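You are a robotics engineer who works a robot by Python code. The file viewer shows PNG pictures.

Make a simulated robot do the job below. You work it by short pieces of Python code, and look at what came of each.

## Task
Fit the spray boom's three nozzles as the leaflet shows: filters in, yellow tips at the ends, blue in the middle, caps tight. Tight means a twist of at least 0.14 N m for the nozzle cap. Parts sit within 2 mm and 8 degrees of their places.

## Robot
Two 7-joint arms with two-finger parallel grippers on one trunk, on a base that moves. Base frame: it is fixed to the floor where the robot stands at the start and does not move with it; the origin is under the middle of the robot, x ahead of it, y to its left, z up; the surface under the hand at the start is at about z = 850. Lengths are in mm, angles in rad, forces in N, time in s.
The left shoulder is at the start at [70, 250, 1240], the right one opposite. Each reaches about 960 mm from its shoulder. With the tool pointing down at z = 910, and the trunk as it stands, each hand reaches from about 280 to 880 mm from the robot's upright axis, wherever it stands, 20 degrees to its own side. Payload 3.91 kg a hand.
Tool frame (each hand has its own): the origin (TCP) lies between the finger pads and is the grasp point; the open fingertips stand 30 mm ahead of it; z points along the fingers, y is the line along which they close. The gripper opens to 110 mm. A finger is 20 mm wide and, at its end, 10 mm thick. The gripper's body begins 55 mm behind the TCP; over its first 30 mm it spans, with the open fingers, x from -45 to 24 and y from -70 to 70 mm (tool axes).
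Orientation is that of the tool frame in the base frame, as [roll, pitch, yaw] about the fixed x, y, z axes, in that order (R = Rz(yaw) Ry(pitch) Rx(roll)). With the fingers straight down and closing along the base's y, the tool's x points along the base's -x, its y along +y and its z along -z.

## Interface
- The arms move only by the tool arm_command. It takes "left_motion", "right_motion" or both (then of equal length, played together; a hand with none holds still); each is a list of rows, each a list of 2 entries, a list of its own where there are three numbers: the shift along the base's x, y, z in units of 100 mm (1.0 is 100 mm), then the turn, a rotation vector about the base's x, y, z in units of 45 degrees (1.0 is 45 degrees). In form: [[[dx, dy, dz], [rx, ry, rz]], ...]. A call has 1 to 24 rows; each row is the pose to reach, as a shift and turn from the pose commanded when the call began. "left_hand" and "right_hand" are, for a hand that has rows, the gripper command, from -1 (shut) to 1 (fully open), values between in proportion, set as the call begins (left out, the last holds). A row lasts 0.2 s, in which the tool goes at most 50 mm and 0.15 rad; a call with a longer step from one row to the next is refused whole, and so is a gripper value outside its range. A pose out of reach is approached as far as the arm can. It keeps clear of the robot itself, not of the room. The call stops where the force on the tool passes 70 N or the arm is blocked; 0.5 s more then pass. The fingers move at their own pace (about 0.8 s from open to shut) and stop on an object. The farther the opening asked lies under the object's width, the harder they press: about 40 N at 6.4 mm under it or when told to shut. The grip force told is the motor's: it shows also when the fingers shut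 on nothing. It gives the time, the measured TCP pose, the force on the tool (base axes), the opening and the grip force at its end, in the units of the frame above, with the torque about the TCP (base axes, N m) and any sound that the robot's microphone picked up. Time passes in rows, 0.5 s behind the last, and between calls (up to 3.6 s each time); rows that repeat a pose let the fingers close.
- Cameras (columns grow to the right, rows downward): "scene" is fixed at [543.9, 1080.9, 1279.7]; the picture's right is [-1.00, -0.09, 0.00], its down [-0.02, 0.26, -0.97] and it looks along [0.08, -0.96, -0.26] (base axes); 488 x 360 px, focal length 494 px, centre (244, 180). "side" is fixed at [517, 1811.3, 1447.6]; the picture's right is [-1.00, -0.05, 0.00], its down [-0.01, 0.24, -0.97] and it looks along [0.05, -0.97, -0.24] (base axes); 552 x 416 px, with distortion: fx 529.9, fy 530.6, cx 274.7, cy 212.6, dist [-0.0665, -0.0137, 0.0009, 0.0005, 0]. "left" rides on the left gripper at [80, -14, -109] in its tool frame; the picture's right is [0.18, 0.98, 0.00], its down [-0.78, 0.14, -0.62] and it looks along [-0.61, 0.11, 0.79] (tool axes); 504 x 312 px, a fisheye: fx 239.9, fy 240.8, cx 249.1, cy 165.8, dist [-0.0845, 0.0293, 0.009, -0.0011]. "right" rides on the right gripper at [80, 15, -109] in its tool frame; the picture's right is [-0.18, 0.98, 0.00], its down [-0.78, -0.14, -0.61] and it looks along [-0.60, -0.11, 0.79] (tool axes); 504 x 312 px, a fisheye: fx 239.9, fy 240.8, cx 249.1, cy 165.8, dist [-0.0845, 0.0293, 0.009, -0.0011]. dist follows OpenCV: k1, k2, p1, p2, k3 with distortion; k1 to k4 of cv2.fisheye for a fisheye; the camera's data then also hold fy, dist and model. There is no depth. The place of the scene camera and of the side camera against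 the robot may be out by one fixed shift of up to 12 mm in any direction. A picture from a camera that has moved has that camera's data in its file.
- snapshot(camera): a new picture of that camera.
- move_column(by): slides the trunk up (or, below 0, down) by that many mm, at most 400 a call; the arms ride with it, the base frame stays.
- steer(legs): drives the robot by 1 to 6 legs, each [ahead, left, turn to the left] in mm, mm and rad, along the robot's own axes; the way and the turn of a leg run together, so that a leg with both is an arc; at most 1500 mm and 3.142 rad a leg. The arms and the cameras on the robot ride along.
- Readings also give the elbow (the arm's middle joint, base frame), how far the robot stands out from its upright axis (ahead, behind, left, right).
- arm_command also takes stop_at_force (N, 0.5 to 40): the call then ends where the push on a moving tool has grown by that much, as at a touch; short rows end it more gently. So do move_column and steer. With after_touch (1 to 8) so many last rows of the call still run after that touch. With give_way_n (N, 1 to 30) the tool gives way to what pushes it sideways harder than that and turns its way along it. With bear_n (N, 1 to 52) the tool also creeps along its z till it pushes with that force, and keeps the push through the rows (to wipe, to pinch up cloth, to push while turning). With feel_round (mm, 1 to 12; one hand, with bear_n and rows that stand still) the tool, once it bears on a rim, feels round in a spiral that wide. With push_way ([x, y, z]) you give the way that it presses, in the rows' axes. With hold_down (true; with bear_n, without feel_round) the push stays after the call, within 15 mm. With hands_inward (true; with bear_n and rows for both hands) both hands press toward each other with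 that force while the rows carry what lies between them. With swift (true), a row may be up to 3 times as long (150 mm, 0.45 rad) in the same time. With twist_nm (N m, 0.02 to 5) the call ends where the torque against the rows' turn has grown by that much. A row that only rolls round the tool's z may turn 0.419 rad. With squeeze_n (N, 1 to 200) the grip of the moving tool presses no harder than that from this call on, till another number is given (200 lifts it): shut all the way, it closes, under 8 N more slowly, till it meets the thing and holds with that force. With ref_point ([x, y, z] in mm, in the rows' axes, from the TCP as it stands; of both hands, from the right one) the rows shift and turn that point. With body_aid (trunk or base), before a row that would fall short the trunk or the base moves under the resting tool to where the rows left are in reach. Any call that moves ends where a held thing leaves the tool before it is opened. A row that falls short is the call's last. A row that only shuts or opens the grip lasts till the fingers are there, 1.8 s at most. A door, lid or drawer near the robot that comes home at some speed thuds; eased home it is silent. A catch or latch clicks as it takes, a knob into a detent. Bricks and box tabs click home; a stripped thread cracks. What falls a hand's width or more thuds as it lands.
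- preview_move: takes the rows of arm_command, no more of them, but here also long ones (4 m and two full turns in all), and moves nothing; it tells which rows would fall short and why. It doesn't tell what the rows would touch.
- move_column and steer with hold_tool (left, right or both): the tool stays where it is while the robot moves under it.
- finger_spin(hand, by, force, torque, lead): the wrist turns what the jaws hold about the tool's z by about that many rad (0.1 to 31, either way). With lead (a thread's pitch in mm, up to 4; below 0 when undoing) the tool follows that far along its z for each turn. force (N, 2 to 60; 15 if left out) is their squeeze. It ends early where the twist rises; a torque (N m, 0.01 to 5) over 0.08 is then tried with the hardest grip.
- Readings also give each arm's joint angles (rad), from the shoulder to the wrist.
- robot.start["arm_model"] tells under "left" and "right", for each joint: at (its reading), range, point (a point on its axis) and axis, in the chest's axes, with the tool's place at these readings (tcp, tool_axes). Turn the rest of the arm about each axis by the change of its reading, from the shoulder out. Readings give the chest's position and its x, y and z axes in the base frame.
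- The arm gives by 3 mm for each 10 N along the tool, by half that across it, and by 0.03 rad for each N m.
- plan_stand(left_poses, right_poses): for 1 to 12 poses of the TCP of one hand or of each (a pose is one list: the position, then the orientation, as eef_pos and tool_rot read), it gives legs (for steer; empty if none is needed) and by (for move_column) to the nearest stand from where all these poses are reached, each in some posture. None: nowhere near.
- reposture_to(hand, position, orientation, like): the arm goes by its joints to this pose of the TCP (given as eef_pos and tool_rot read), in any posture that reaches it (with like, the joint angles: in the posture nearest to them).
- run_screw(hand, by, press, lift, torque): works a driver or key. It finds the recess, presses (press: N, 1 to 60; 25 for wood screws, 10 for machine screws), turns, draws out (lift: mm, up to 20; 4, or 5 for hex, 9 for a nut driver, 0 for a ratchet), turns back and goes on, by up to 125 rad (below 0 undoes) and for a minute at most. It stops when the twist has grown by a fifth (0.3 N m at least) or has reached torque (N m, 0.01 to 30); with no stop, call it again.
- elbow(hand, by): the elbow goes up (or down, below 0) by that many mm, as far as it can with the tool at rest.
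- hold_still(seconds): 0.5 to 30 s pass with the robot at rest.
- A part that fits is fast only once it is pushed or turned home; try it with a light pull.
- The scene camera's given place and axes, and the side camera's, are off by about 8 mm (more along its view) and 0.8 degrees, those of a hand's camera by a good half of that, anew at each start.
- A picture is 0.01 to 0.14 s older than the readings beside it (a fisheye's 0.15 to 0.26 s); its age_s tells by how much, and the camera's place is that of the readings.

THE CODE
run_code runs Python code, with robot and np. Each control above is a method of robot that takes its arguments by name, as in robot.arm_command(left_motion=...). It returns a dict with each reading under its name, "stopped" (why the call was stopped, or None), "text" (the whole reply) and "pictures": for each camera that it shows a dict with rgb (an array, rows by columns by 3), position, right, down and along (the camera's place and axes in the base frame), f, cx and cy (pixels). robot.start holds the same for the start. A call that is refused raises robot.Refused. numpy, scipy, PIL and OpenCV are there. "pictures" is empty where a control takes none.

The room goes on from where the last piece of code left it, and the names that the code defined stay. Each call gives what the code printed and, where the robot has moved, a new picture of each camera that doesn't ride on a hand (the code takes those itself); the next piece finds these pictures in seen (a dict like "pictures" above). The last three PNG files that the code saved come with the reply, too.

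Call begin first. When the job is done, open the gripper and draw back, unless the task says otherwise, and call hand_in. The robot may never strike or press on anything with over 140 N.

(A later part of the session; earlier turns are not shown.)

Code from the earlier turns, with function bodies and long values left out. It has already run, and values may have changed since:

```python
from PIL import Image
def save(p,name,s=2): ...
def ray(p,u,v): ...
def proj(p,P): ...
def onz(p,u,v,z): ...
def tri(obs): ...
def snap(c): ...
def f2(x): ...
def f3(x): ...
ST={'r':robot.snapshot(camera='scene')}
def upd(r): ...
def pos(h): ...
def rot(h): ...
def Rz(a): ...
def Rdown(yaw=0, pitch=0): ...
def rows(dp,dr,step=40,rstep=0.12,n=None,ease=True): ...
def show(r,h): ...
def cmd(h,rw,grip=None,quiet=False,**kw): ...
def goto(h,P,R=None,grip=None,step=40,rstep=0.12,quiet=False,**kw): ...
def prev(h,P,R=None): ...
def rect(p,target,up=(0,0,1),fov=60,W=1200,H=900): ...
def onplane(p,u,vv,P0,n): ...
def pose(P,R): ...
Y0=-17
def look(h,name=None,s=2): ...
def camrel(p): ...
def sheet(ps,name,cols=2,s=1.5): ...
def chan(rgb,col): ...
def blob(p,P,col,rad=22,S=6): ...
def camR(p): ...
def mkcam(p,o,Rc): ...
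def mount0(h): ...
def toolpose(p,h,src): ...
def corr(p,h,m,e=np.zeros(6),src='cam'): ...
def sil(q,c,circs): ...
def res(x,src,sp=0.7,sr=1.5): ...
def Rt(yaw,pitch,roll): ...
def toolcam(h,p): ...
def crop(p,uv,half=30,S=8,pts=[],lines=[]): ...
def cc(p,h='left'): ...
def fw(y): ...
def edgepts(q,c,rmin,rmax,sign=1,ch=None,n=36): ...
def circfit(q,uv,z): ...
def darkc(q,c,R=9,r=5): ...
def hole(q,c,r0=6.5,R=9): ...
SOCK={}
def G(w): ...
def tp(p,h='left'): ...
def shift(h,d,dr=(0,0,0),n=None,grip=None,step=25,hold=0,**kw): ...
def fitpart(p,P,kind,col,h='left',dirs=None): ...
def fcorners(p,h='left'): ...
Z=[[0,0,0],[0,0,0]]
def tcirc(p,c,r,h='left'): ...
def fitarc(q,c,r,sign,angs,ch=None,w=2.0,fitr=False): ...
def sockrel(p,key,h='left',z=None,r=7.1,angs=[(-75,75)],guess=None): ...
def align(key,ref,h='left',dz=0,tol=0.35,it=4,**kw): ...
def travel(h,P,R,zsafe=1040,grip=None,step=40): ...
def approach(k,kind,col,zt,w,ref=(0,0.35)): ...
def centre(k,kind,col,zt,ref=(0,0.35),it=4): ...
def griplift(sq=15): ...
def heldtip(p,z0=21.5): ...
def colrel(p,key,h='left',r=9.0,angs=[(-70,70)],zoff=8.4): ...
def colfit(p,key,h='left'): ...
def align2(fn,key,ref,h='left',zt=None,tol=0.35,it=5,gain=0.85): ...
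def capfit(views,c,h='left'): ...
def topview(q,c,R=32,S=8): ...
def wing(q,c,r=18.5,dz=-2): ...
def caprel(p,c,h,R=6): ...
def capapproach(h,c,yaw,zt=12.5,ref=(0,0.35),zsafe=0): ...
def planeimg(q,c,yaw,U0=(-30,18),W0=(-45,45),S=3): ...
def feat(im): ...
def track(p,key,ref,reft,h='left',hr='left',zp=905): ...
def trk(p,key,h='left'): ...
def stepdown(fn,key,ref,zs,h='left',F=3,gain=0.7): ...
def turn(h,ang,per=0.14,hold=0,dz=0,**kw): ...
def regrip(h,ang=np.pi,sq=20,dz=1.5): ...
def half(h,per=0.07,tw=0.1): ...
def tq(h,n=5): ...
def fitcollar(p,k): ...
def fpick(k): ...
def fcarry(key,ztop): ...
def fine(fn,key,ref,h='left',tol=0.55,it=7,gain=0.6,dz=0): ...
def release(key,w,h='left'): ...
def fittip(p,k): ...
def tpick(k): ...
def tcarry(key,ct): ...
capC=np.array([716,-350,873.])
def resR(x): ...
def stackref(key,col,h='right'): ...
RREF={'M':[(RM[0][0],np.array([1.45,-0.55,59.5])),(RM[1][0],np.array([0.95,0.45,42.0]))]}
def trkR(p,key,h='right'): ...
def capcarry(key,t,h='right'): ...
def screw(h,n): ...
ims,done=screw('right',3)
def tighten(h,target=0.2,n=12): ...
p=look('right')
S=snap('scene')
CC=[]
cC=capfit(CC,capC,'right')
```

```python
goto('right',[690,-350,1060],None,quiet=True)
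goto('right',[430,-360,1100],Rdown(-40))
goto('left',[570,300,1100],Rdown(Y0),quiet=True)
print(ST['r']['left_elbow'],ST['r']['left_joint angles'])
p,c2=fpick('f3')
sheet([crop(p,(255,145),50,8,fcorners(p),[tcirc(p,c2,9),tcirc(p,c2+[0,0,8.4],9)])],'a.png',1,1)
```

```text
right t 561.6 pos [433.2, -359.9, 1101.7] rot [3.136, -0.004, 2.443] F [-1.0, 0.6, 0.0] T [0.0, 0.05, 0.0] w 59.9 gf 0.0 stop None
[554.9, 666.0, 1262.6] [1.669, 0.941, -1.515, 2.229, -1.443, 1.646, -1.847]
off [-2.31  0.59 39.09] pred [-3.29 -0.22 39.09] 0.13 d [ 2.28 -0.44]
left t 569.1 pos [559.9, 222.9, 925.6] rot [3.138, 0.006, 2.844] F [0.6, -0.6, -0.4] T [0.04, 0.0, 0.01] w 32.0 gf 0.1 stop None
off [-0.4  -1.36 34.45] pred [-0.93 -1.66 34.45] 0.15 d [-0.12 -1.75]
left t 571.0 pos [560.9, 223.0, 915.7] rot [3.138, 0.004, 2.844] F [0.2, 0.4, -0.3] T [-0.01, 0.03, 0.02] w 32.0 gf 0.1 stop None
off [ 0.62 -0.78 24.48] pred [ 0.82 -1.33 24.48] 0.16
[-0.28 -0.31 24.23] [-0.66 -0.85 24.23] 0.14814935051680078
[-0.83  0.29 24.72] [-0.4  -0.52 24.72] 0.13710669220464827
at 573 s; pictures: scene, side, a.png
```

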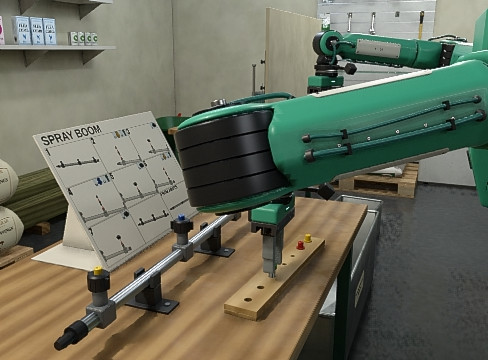

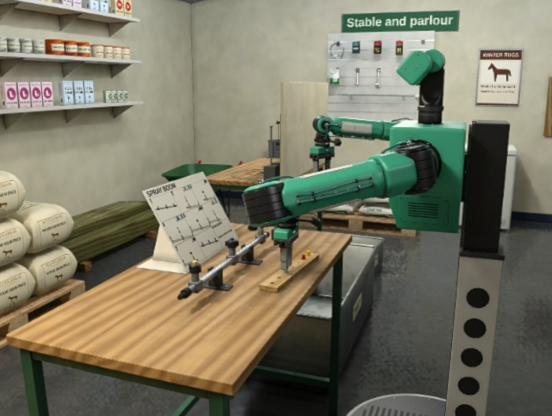

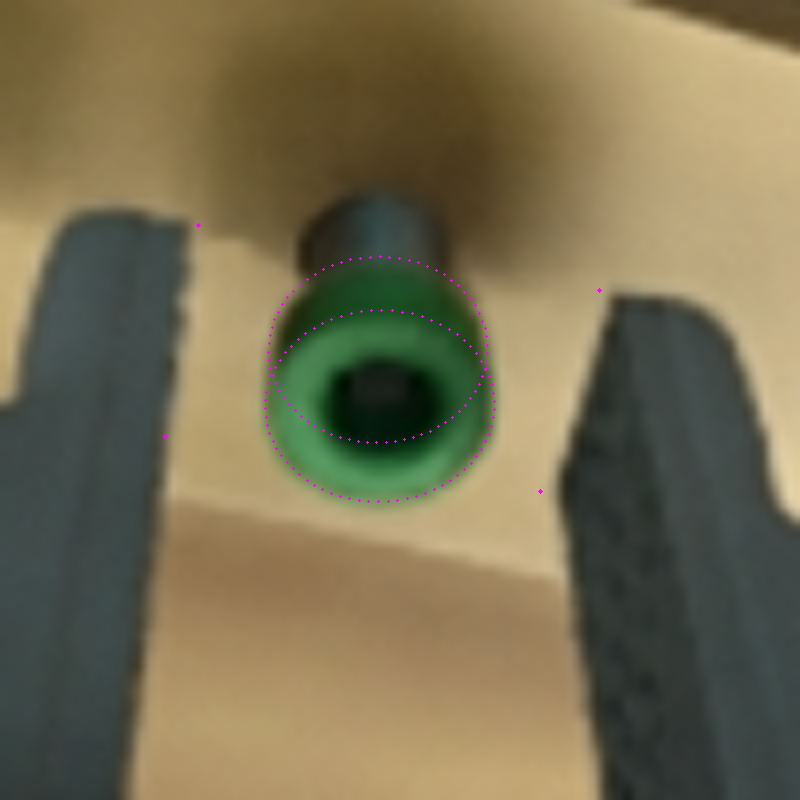

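```python
shift('left',[0.3,-0.1,-1.3],n=3,stop_at_force=5)
p=look('left');c2,c,e=fitcollar(p,'f3');print(c2,c,e)
assert abs(c2[1]-0.35)<1.3
mesh,p,c2=fcarry('R',c2[2])
```

```text
left t 573.5 pos [559.1, 222.6, 914.0] rot [3.138, 0.006, 2.844] F [0.1, 0.1, 0.0] T [0.03, 0.01, 0.0] w 32.0 gf 0.1 stop None
[ 0.27  0.12 24.08] [-0.46 -0.36 24.08] 0.17046655587060455
left t 576.8 pos [559.0, 223.1, 914.1] rot [3.139, -0.001, 2.845] F [0.2, -0.4, 0.4] T [-0.01, 0.03, -0.03] w 17.2 gf 12.0 stop None
left t 578.9 pos [561.5, 222.5, 940.8] rot [3.137, 0.0, 2.845] F [-0.1, -0.3, 0.1] T [0.02, -0.06, -0.01] w 17.2 gf 12.3 stop None
mesh [-0.97  0.16 55.38] 0.06670506941673052
off [-1.03  0.46 70.4 ] pred [-1.73  0.31 70.4 ] 0.16 d [0.14 0.27]
left t 586.2 pos [661.2, -46.6, 1012.6] rot [-3.14, -0.005, 2.846] F [0.4, -0.3, -0.1] T [-0.06, 0.0, 0.02] w 17.2 gf 12.0 stop None
off [ 0.46  1.49 63.93] pred [-0.72  2.12 63.93] 0.16 d [-0.99  1.69]
left t 587.3 pos [660.8, -44.8, 1009.6] rot [-3.139, -0.006, 2.848] F [0.1, -0.7, -1.2] T [0.0, 0.02, -0.02] w 17.2 gf 11.9 stop None
off [-0.98 -0.13 60.06] pred [-0.49  0.69 60.06] 0.28
at 587 s; pictures: scene, side, a.png
```

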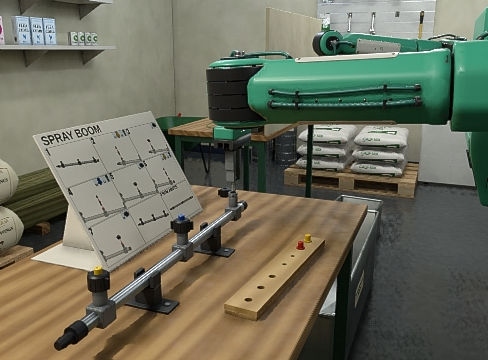

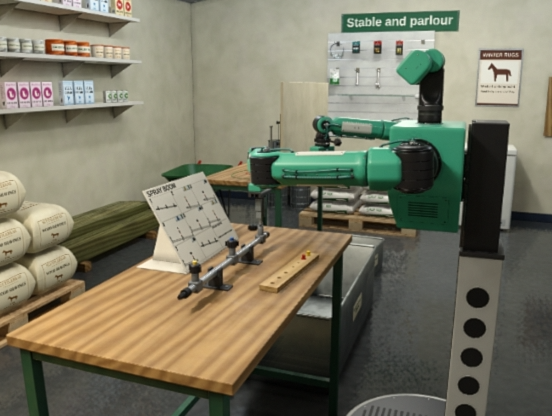

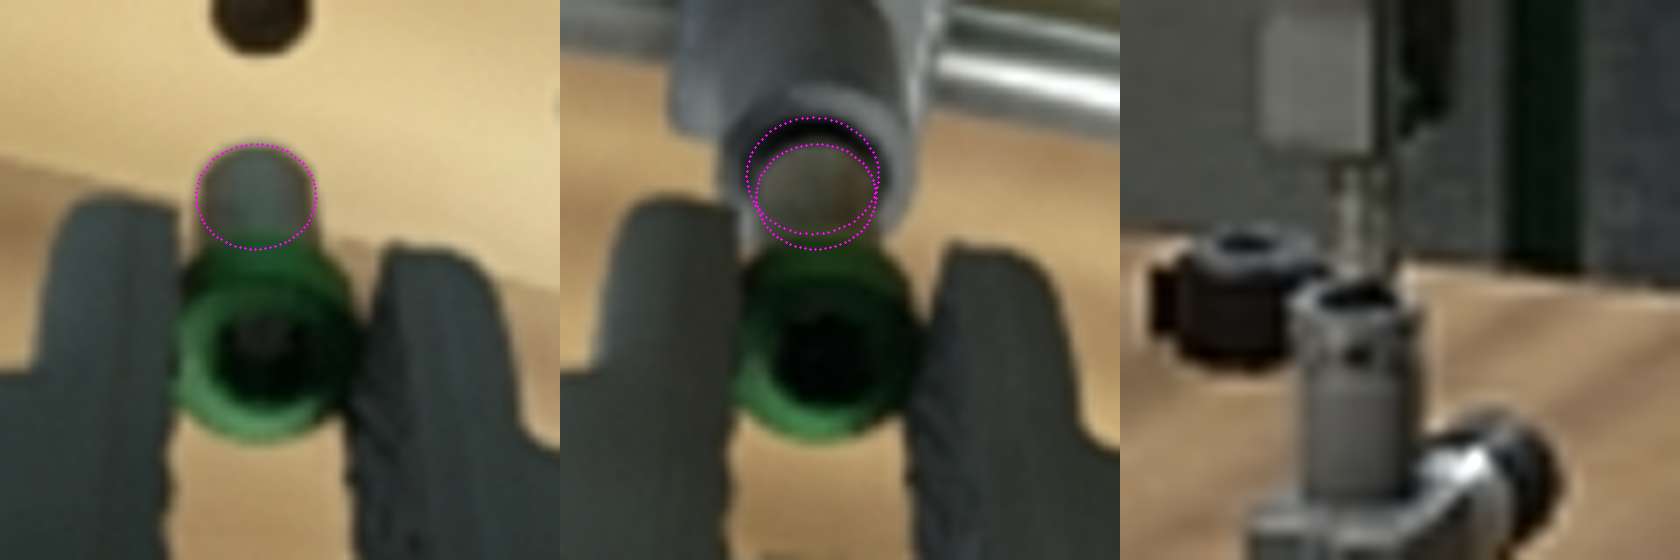

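```python
r=shift('left',[0,0,-12],n=10,stop_at_force=3)
if not r['stopped']: r=shift('left',[0,0,-22],n=22,stop_at_force=4)
p=look('left');S=snap('scene')
sheet([crop(p,(255,135),40,8),crop(S,proj(S,SOCK['R']),20,16)],'a.png',2,1)
```

```text
left t 589.8 pos [660.0, -44.8, 995.6] rot [-3.139, -0.006, 2.848] F [0.5, -0.7, 0.7] T [0.01, 0.02, 0.01] w 17.2 gf 11.8 stop None
left t 594.5 pos [660.1, -45.2, 979.9] rot [-3.141, -0.006, 2.848] F [1.3, 0.0, 0.4] T [0.08, -0.06, -0.01] w 17.2 gf 12.4 stop stopped in row 21 (left hand): the force on the tool changed by as much as was asked; the commanded pose now lies on the row's line, as far along as the tool got
at 594 s; pictures: scene, side, a.png
```

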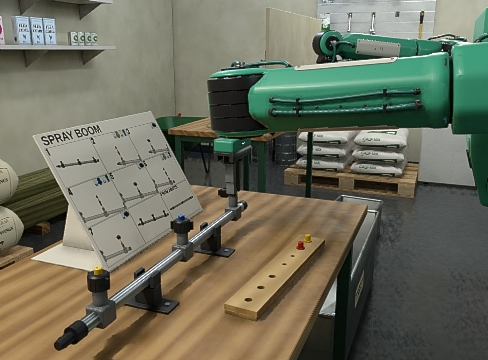

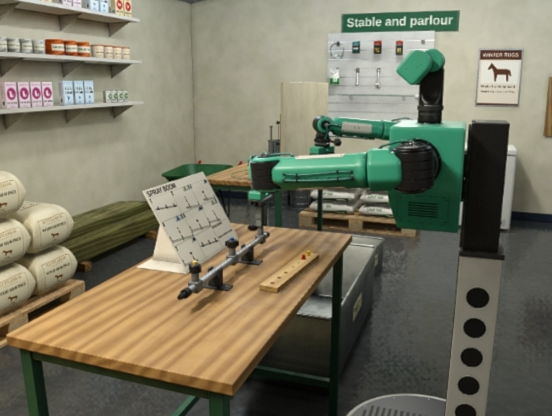

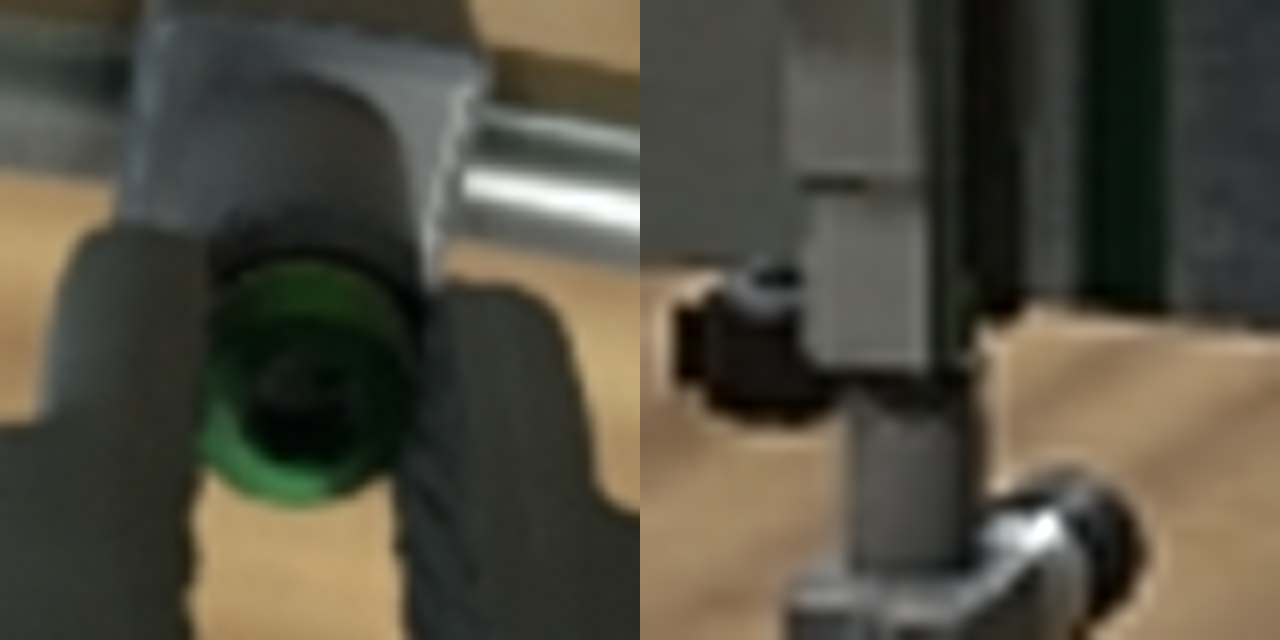

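```python
pR=release('R',32);print(colfit(pR,'R'),trk(pR,'R'))
SOCK['R'][2]=948.3
p,ct=tpick('y2')
```

```text
(array([-1.7 , -2.21, 59.53]), array([-1.82, -0.87, 59.53]), np.float64(0.3347836648013789)) (array([-2.07, -0.87, 59.83]), array([-1.82, -0.87, 59.83]), np.float32(0.9540688))
off [ 3.82  2.37 40.51] pred [ 4.52  3.27 40.51] 0.31 d [-3.07  3.05]
left t 603.0 pos [489.5, 41.9, 913.8] rot [-3.14, -0.009, 2.846] F [-0.5, -0.6, -0.6] T [0.01, 0.01, 0.0] w 26.7 gf 0.2 stop None
off [ 2.32  0.12 32.62] pred [ 2.87 -0.33 32.63] 0.43 d [-2.29  0.46]
left t 604.9 pos [487.0, 42.8, 901.8] rot [-3.14, -0.009, 2.846] F [-0.1, 0.7, -0.3] T [0.0, -0.01, -0.01] w 26.7 gf 0.1 stop None
off [ 0.26 -0.81 21.99] pred [ 0.76 -0.42 21.99] 0.25
[-0.37  1.21 21.58] [ 1.32  1.37 21.6 ] 0.5849639567017948
[ 0.36  1.17 21.69] [ 1.42  1.34 21.7 ] 0.40114985837271333
[-1.84 -0.21 22.26] [-0.64  0.51 22.27] 0.16721698842220545
[ 0.48 -0.49 21.84] [ 1.76 -0.38 21.85] 0.3210233396096289
at 608 s; pictures: scene, side, a.png, b.png
```

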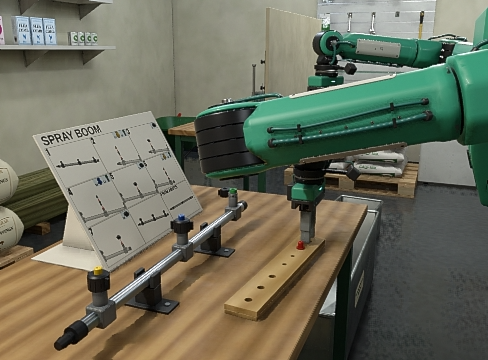

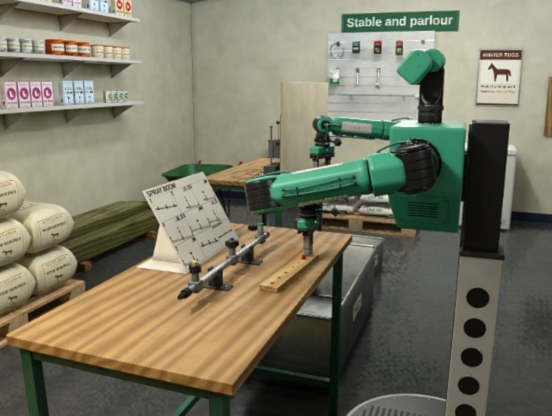

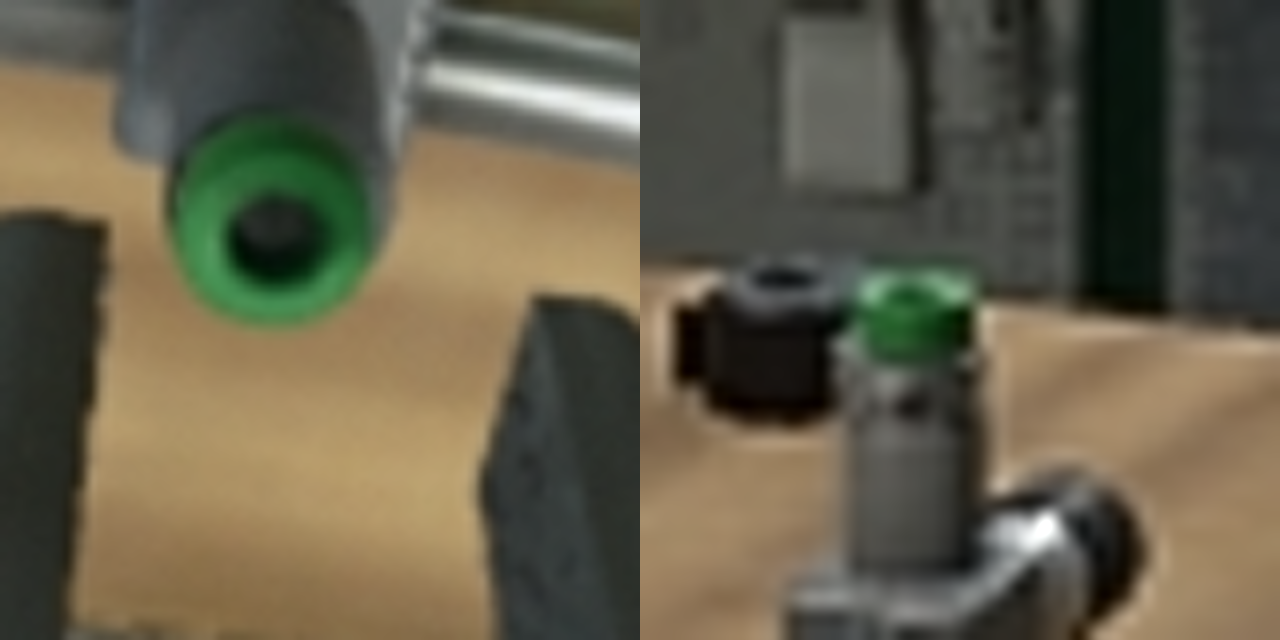

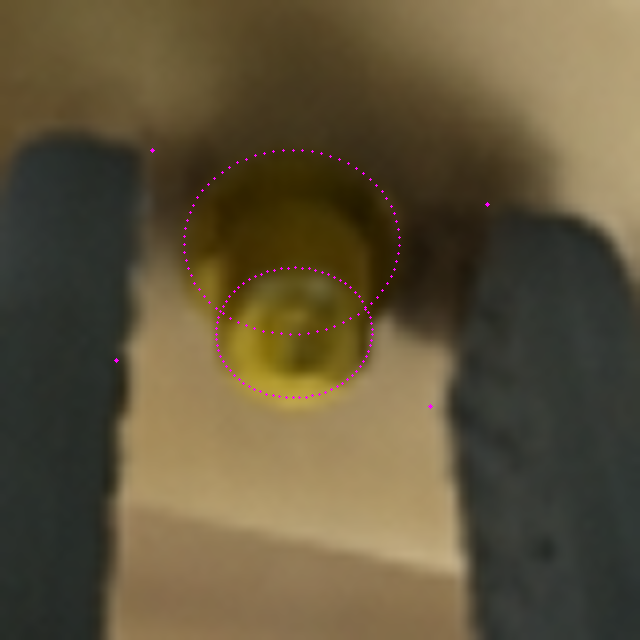

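```python
for i in range(3):
    if abs(ct[1]-0.35)<0.65 and abs(ct[0])<1.6: break
    d=tp(p)[1].apply((ct-[0,0.35,0])*[.4,.5,0]);shift('left',[d[0],d[1],0],n=3,quiet=True,stop_at_force=5)
    p=look('left');ct,c,e=fittip(p,'y2');print(ct,c,e)
assert abs(ct[1]-0.35)<1.0
tipref,p,c2=tcarry('R',ct)
```

```text
[ 0.94 -0.38 21.19] [ 1.51  0.94 21.19] 0.29682757189085907
[ 0.66  1.18 20.56] [ 0.85  1.8  20.56] 0.30861228844274247
[ 0.48  1.28 20.86] [ 1.08  1.36 20.87] 0.49460272189801757
left t 613.6 pos [487.4, 41.7, 903.6] rot [-3.138, -0.005, 2.844] F [-1.3, 0.5, 0.0] T [-0.01, 0.0, 0.0] w 10.7 gf 12.8 stop None
left t 615.3 pos [487.3, 42.2, 918.1] rot [-3.138, -0.005, 2.844] F [-0.1, -0.1, -0.1] T [0.02, 0.0, 0.04] w 10.7 gf 13.0 stop None
flange [ 0.24 -0.03 34.16] 0.22031529578008863
off [-1.   -0.34 69.31] pred [-0.52  0.82 69.31] 0.32 d [ 0.99 -1.02]
left t 622.2 pos [657.5, -45.6, 1006.4] rot [-3.14, 0.007, 2.845] F [-0.2, -0.8, 0.0] T [-0.03, -0.01, 0.0] w 10.7 gf 12.5 stop None
off [-1.82  0.21 58.26] pred [-3.1   2.42 58.26] 0.28 d [ 1.93 -0.74]
left t 623.5 pos [660.9, -43.9, 1000.9] rot [-3.14, 0.007, 2.845] F [0.1, 0.0, 0.3] T [0.0, 0.01, 0.0] w 10.7 gf 12.5 stop None
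off [ 0.15 -0.5  51.41] pred [-0.38  0.18 51.41] 0.25
at 624 s; pictures: scene, side, a.png
```

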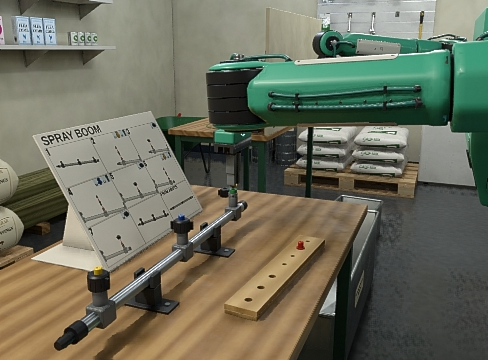

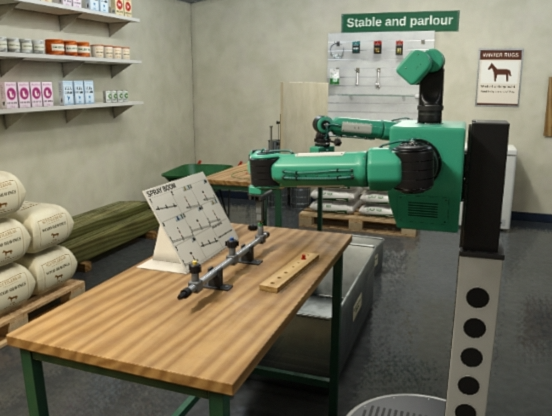

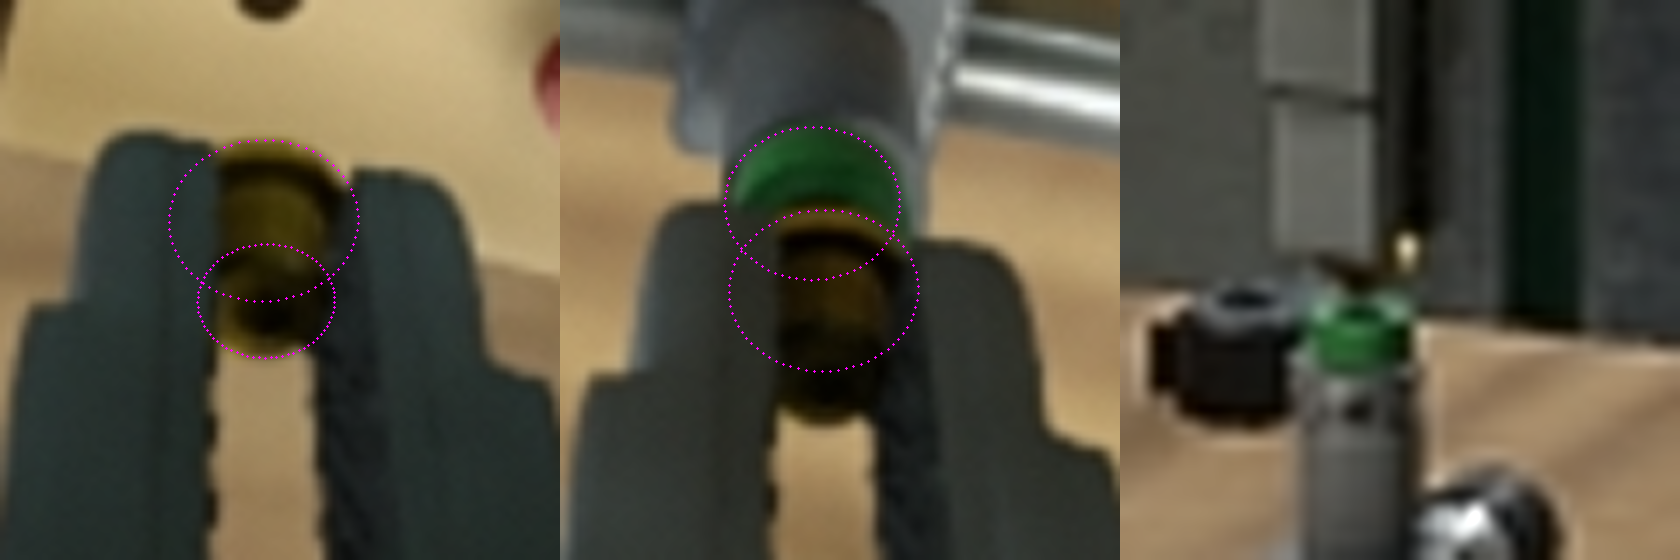

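```python
r=shift('left',[-0.05,-0.2,-13],n=15,stop_at_force=4)
p=look('left');S=snap('scene');print(colfit(p,'R'),tipref)
sheet([crop(p,(255,135),40,8),crop(S,proj(S,SOCK['R']+[0,0,10]),20,16)],'a.png',2,1)
```

```text
left t 626.7 pos [661.7, -45.1, 991.5] rot [-3.14, 0.007, 2.845] F [-0.8, -0.4, 0.4] T [0.01, 0.03, 0.01] w 10.7 gf 13.0 stop stopped in row 13 (left hand): the force on the tool changed by as much as was asked; the commanded pose now lies on the row's line, as far along as the tool got
(array([ 0.08, -0.82, 43.06]), array([ 0.71,  0.1 , 43.06]), np.float64(0.30254937188381337)) [ 0.24  0.35 34.16]
at 627 s; pictures: scene, side, a.png
```

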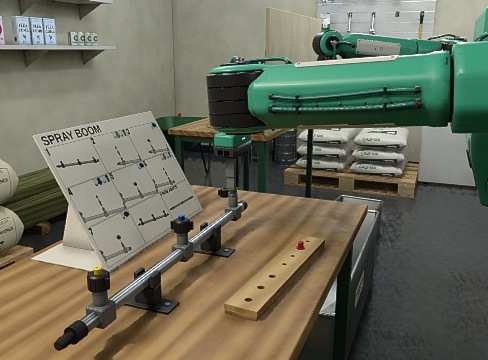

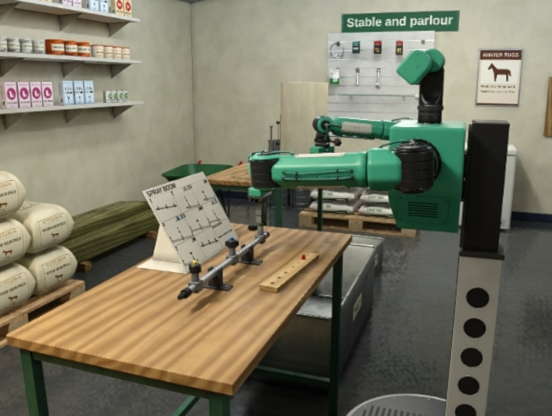

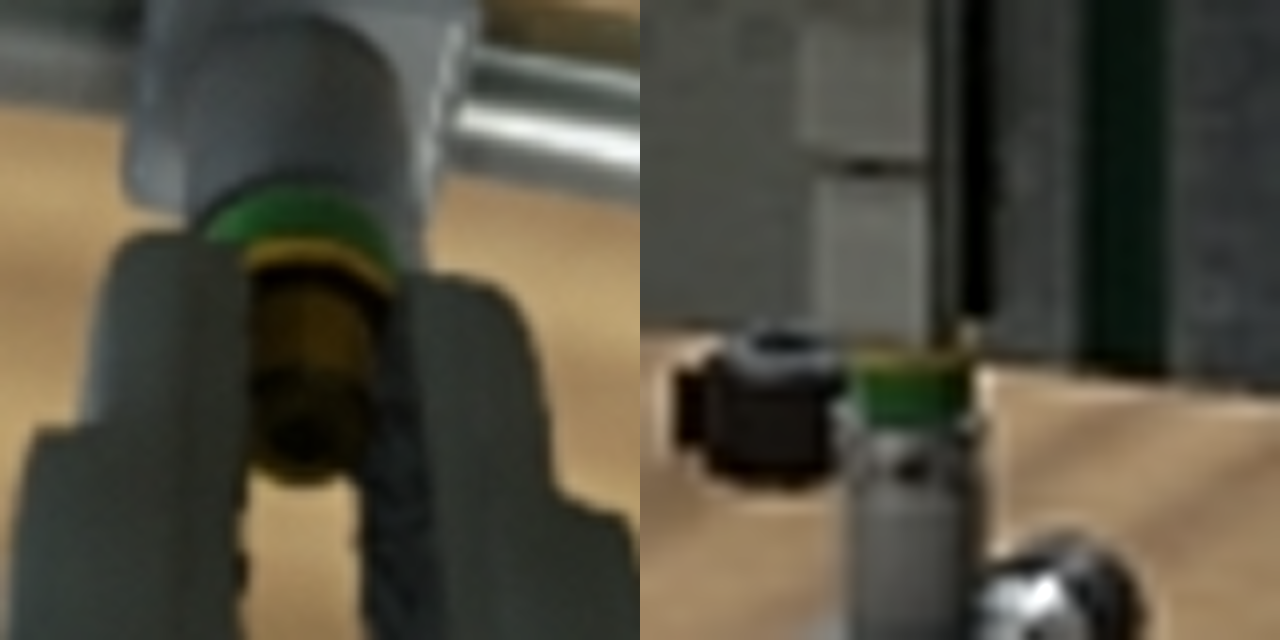

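```python
pR2=release('R',28);Image.open('a.png').save('b.png')
goto('left',[640,-20,1080],Rdown(Y0),quiet=True)
goto('left',[570,540,1220],Rdown(Y0),grip=G(60))
SOCK['R'][2]=949.0
RR=stackref('R','y')
for p,c2,t in RR:
    print('left refs',trk(p,'R','right')[::2],'M refs',[track(p,'R',*RREF['M'][i],h='right',hr='right') for i in (0,1)])
print(ST['r']['right_joint angles'],ST['r']['right_elbow'])
```

```text
left t 634.2 pos [569.2, 541.8, 1223.1] rot [3.138, 0.0, 2.844] F [0.2, 0.8, 0.9] T [0.03, 0.01, -0.01] w 59.9 gf 0.1 stop None
collar [-1.28 -0.55 62.44] 0.3 tip [-0.64  0.3  41.24] 0.75 pred [-0.39 -0.12 62.44]
collar [ 0.38 -0.88 41.05] 0.25 tip [ 0.9   0.51 19.86] 1.0 pred [ 0.98 -0.4  41.05]
left refs (array([-1.88,  0.38, 62.74]), np.float32(0.93673575)) M refs [(array([-1.14,  0.13, 62.74]), np.float32(0.98092145)), (array([-0.39,  0.13, 62.74]), np.float32(0.96266997))]
left refs (array([-0.68,  0.84, 41.36]), np.float32(0.9679427)) M refs [(array([-0.02,  0.61, 41.36]), np.float32(0.95238584)), (array([ 0.48,  0.35, 41.36]), np.float32(0.98235273))]
[1.553, 0.454, -1.686, 1.536, -1.587, 1.443, -2.054] [384.4, -291.4, 1229.9]
at 642 s; pictures: scene, side, b.png, a.png
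```

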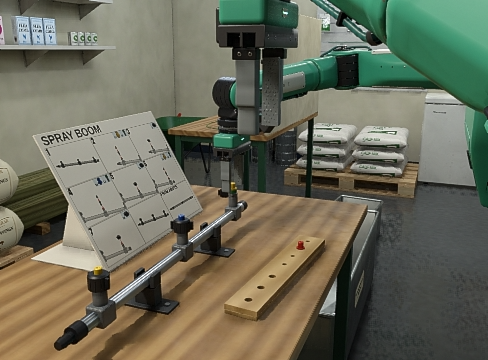

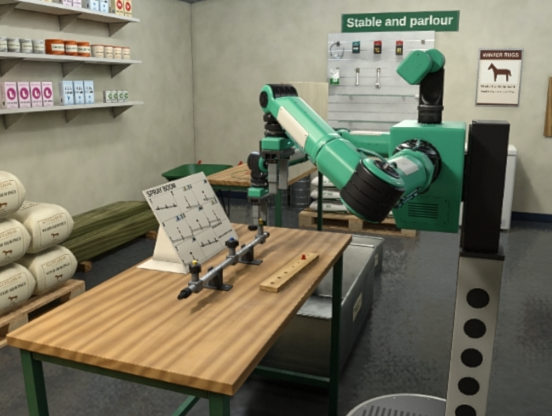

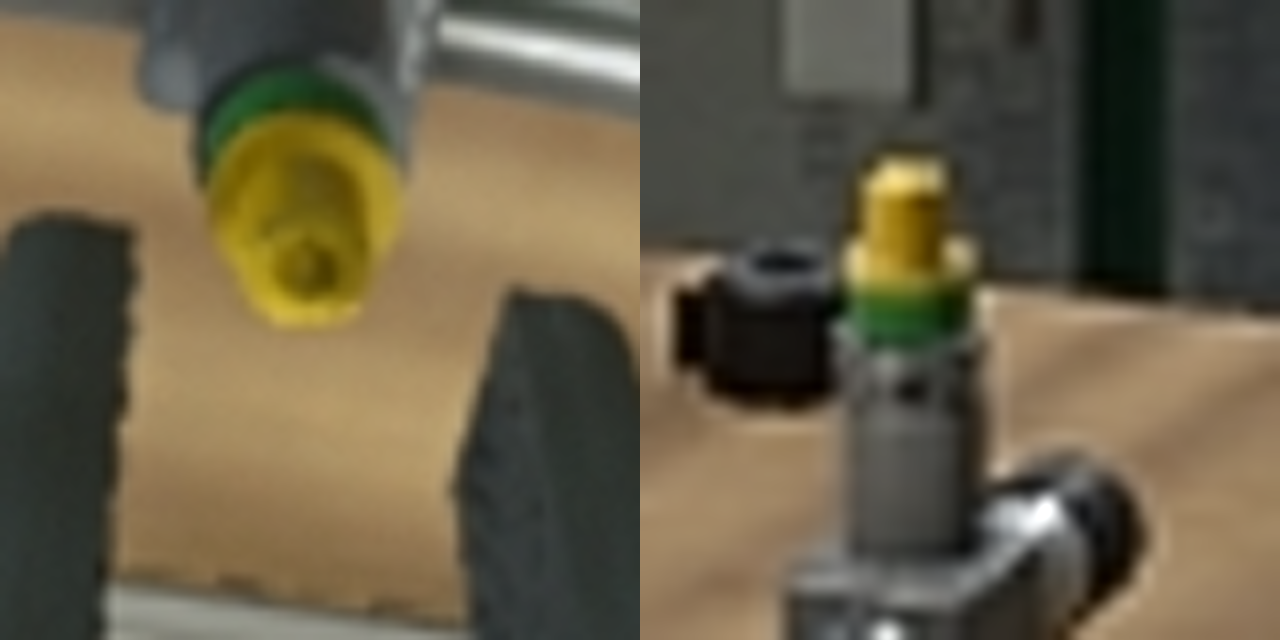

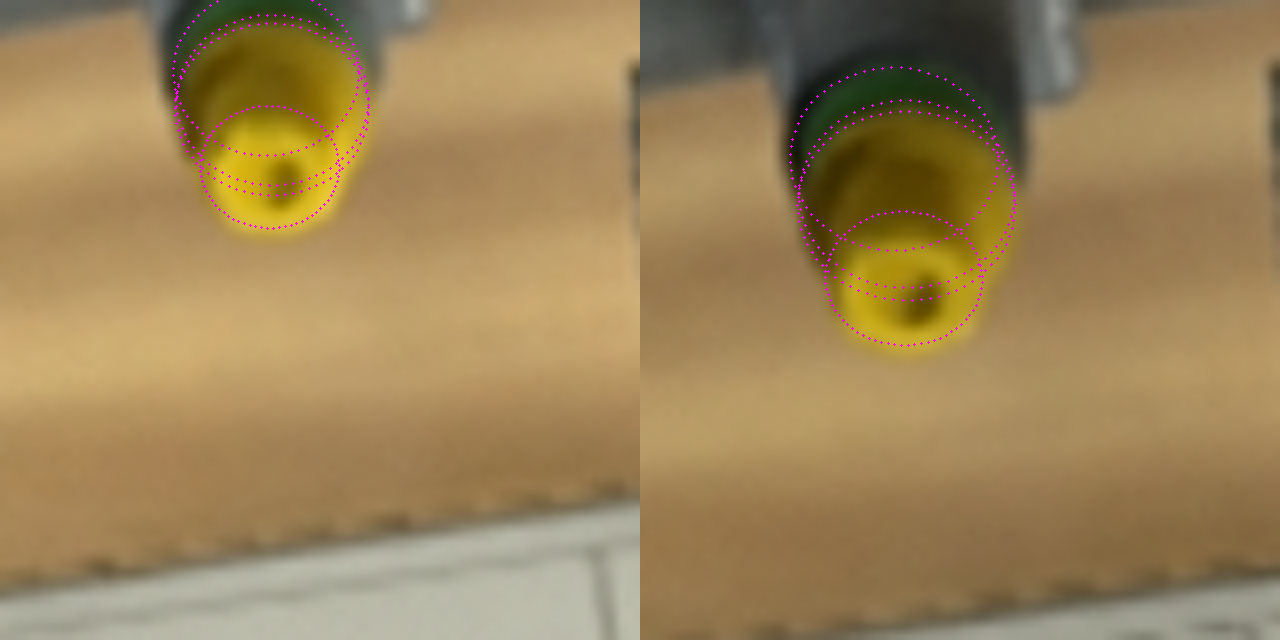

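```python
RREF['R']=[(RR[0][0],np.array([-1.15,0.1,62.7])),(RR[1][0],np.array([0.3,0.35,41.4]))]
shift('right',[0,0,60],n=4,quiet=True)
goto('right',[690,-340,1050],Rdown(-95),quiet=True)
cC[2]=873.0
t=capapproach('right',cC,-176,zt=13.5,zsafe=1050)
print(ST['r']['right_joint angles'])
```

```text
[-0.19  1.74 45.33] [-0.68  0.92 45.33] 6.341551443919709 0.08487547427931415
right t 653.5 pos [716.7, -343.0, 888.4] rot [3.139, -0.002, 0.068] F [0.7, 0.7, 0.5] T [-0.01, -0.02, 0.02] w 46.2 gf 0.0 stop None
[-1.06 -0.03 15.48] [-0.2  -0.03 15.48] 6.42970968448935 0.08891006324213382
[ 0.76 -0.05 15.36] [-0.1   0.13 15.36] 6.42826564178915 0.10172336409922328
[ 0.02 -0.14 15.04] [-0.33  0.1  15.04] 6.435027216376671 0.08297864565100085
[1.414, 0.541, -1.738, 0.817, -1.501, 1.293, -0.087]
at 656 s; pictures: scene, side, a.png
```

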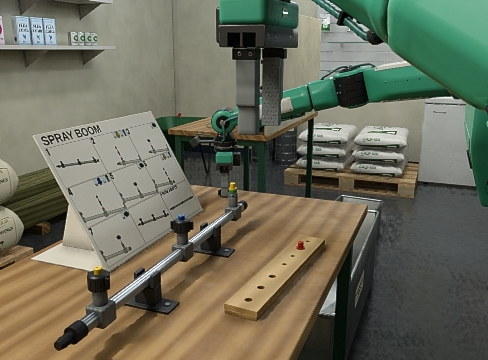

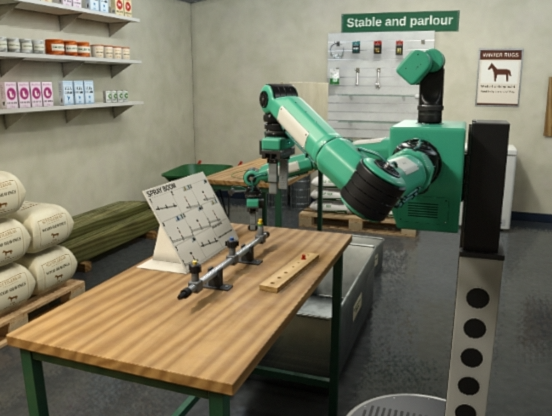

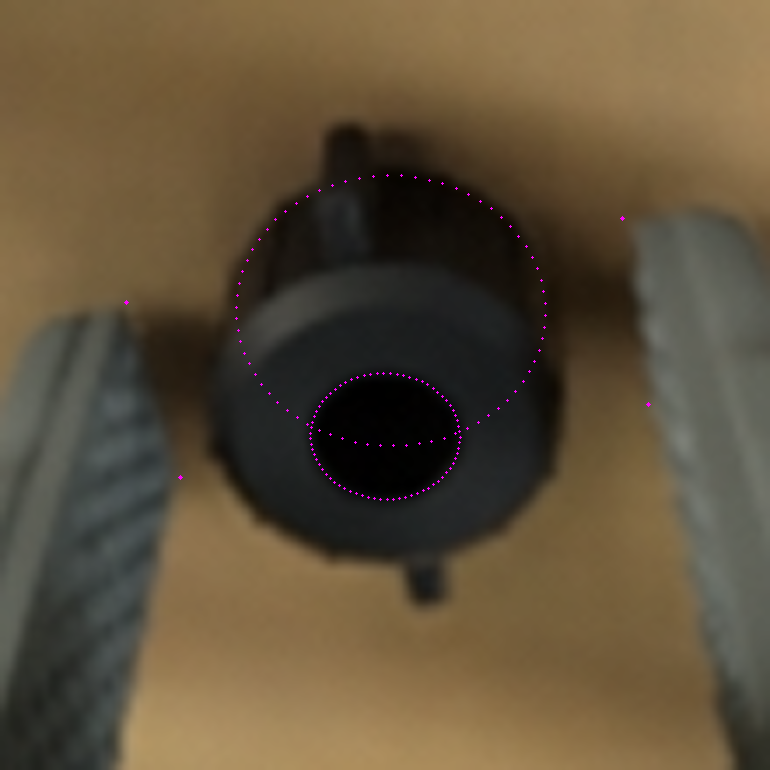

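```python
capref=capcarry('R',t)
```

```text
right t 657.9 pos [718.5, -344.3, 888.6] rot [3.138, -0.003, 0.069] F [-0.5, -0.7, 0.0] T [0.04, 0.03, -0.04] w 29.2 gf 20.6 stop None
held [-0.38  0.47 15.04] 6.484984387706666 0.08890353544388163
held2 [-0.09  0.32 15.04] 0.5423315065179156
off [-1.37 -1.12 79.01] pred [ 0.88 -1.13 78.99] 0.97 d [ 0.64 -1.78]
right t 668.2 pos [661.5, -45.8, 1022.6] rot [-3.139, 0.007, 2.845] F [-1.8, 1.5, 1.1] T [-0.02, 0.0, -0.02] w 29.2 gf 20.1 stop None
off [ 0.36  0.51 73.79] pred [ 1.11  1.26 73.79] 0.96 d [-0.53  0.29]
right t 669.7 pos [661.1, -42.4, 1012.3] rot [3.141, 0.006, 2.843] F [-0.5, 0.9, -0.5] T [0.0, -0.06, 0.01] w 29.2 gf 19.9 stop None
off [-0.67 -0.12 63.36] pred [-0.68 -1.37 63.36] 0.97 d [ 0.27 -0.62]
right t 671.3 pos [661.6, -45.1, 1003.3] rot [-3.14, 0.007, 2.845] F [-0.3, -0.4, -0.5] T [-0.01, -0.01, 0.02] w 29.2 gf 20.0 stop None
off [ 0.27  1.52 54.83] pred [ 0.69  0.52 54.82] 0.98
at 671 s; pictures: scene, side, a.png
```

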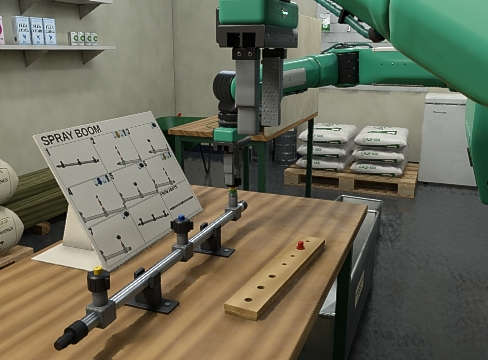

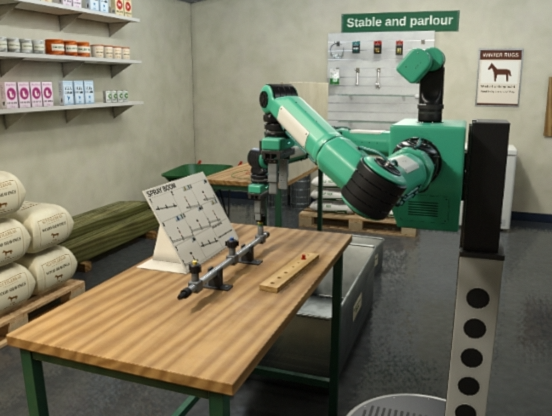

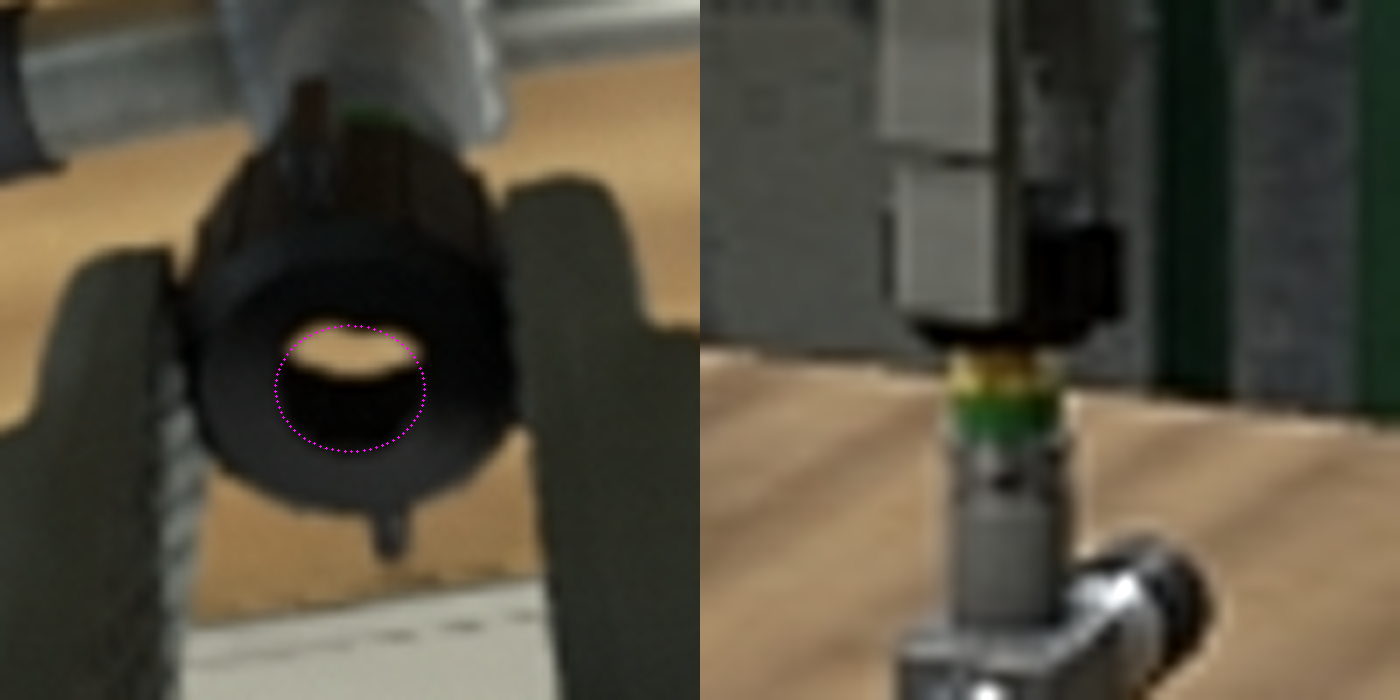

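```python
p,c2,ok=fine(trkR,'R',capref,'right',tol=0.7,dz=-0.5)
p,c2,r=stepdown(trkR,'R',capref,[capref[2]+30],h='right',gain=0.5)
if not r['stopped']:
    p,c2,ok=fine(trkR,'R',capref,'right',tol=0.6,dz=0)
    r=shift('right',[0,0,-11],n=11,stop_at_force=3)
p=look('right');print(trkR(p,'R'));S=snap('scene')
sheet([crop(p,(243,135),50,7,[],[tcirc(p,capref,6.4,'right')]),crop(S,proj(S,SOCK['R']+[0,0,10]),25,14)],'a.png',2,1)
```

```text
off [ 0.27  1.52 54.83] 0.98 d [-0.15  1.22]
off [ 0.35 -0.19 54.55] 0.97 d [-0.73 -0.39]
off [-0.9  -0.48 55.22] 0.98 d [ 0.38 -1.03]
off [-1.51  1.3  53.29] 0.98 d [1.48 0.49]
off [-0.93  0.72 52.52] 0.98 d [0.76 0.11]
off [ 0.79  0.71 51.83] 0.96 d [-0.89  0.6 ]
off [ 1.07  0.6  51.52] 0.97 d [-1.19  0.58]
off [-0.15 -0.44 51.78] pred [ 1.48 -0.58 51.77] 0.98 d [-0.32 -0.77]
right t 678.7 pos [661.2, -44.5, 993.7] rot [3.142, 0.007, 2.843] F [-0.1, 0.3, -0.2] T [-0.03, 0.0, -0.02] w 29.2 gf 20.8 stop None
off [ 0.33  0.54 44.78] pred [ 0.87  0.29 44.78] 0.97
off [ 0.33  0.54 44.78] 0.97 d [-0.5   0.31]
right t 681.3 pos [661.7, -45.0, 984.7] rot [-3.14, 0.007, 2.843] F [-1.8, -0.6, 0.7] T [-0.01, 0.04, -0.05] w 29.2 gf 20.3 stop stopped in row 11 (right hand): the force on the tool changed by as much as was asked; the commanded pose now lies on the row's line, as far along as the tool got
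(array([-0.52,  0.42, 36.18]), array([ 0.48,  0.41, 36.17]), np.float32(0.97017163))
at 681 s; pictures: scene, side, a.png
```

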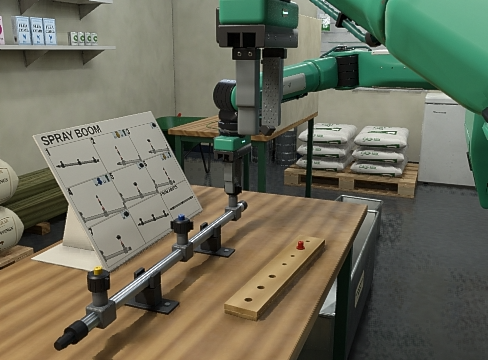

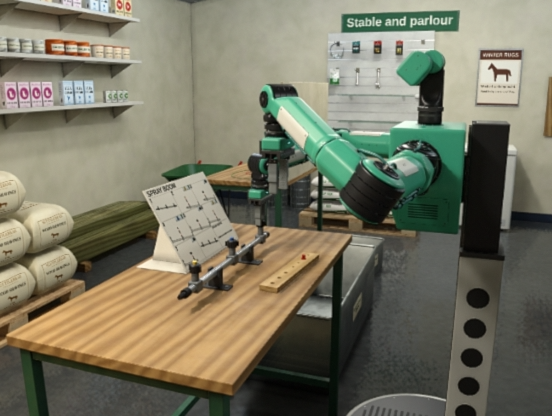

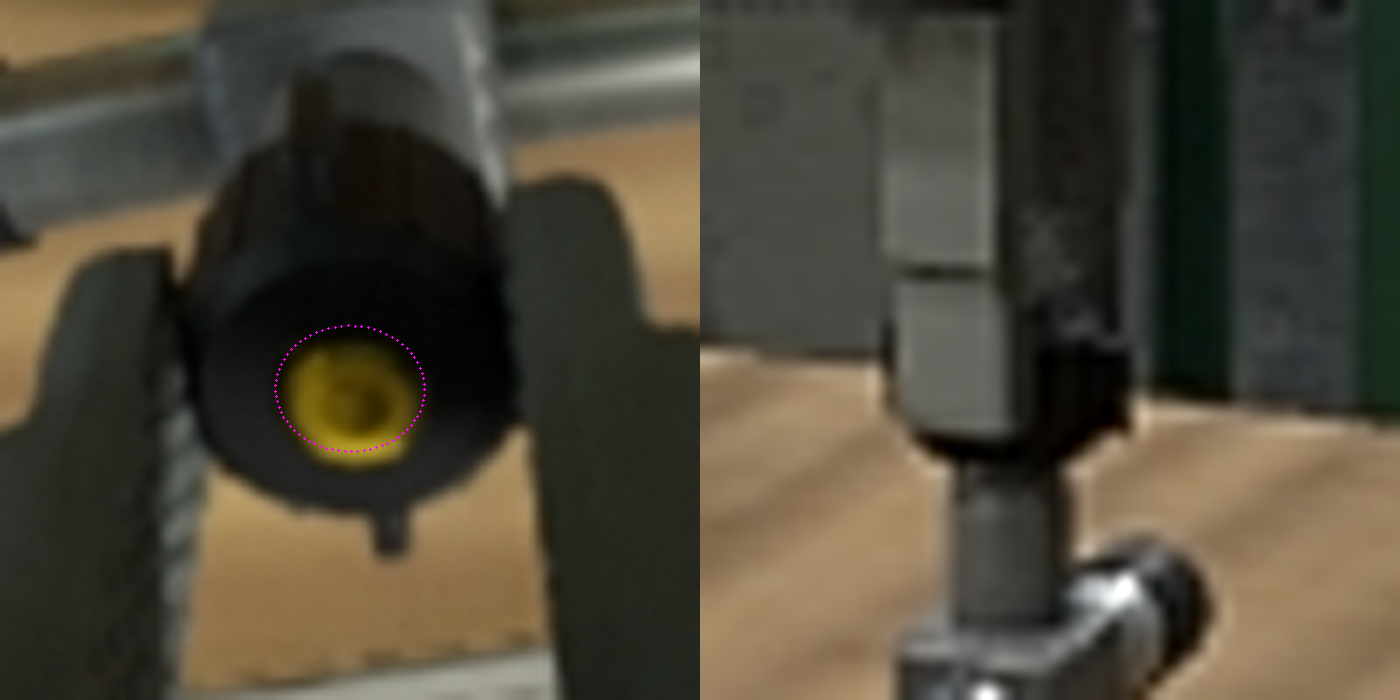

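```python
r=cmd('right',[Z]*5,bear_n=4)
for a in (-0.8,-1.3,-1.3,-1.3):
    r=turn('right',a,per=0.08,bear_n=5,twist_nm=0.1)
    if r['stopped']: break
p=look('right');S=snap('scene')
sheet([crop(p,(243,135),50,7),crop(S,proj(S,SOCK['R']+[0,0,10]),25,14)],'a.png',2,1)
```

```text
right t 682.5 pos [661.7, -44.9, 984.7] rot [-3.14, 0.007, 2.843] F [-2.6, -2.1, 4.3] T [-0.03, 0.08, -0.02] w 29.2 gf 19.9 stop None
right t 684.9 pos [662.0, -44.7, 984.3] rot [-3.139, 0.004, 2.048] F [-2.0, -2.5, 3.7] T [0.05, -0.03, 0.05] w 29.2 gf 20.2 stop None
   turned -0.795 {"right joints allow a turn about the tool's z of": [4.189, -1.745]} []
right t 688.6 pos [662.1, -44.7, 983.4] rot [3.139, 0.007, 0.748] F [-3.2, -3.0, 5.0] T [0.02, 0.03, 0.01] w 29.2 gf 19.9 stop None
   turned -1.3 {"right joints allow a turn about the tool's z of": [2.967, -2.967]} []
right t 692.5 pos [661.7, -45.1, 982.8] rot [3.14, 0.007, -0.557] F [0.0, -3.0, 3.5] T [0.02, -0.01, 0.05] w 29.2 gf 20.1 stop None
   turned -1.305 {"right joints allow a turn about the tool's z of": [1.571, -4.189]} []
right t 696.4 pos [662.3, -45.3, 982.9] rot [3.138, 0.005, -1.853] F [-2.0, -2.4, 3.8] T [0.09, 0.02, 0.04] w 29.2 gf 19.7 stop None
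   turned -1.296 {"right joints allow a turn about the tool's z of": [0.349, -5.585]} []
at 696 s; pictures: scene, side, a.png
```

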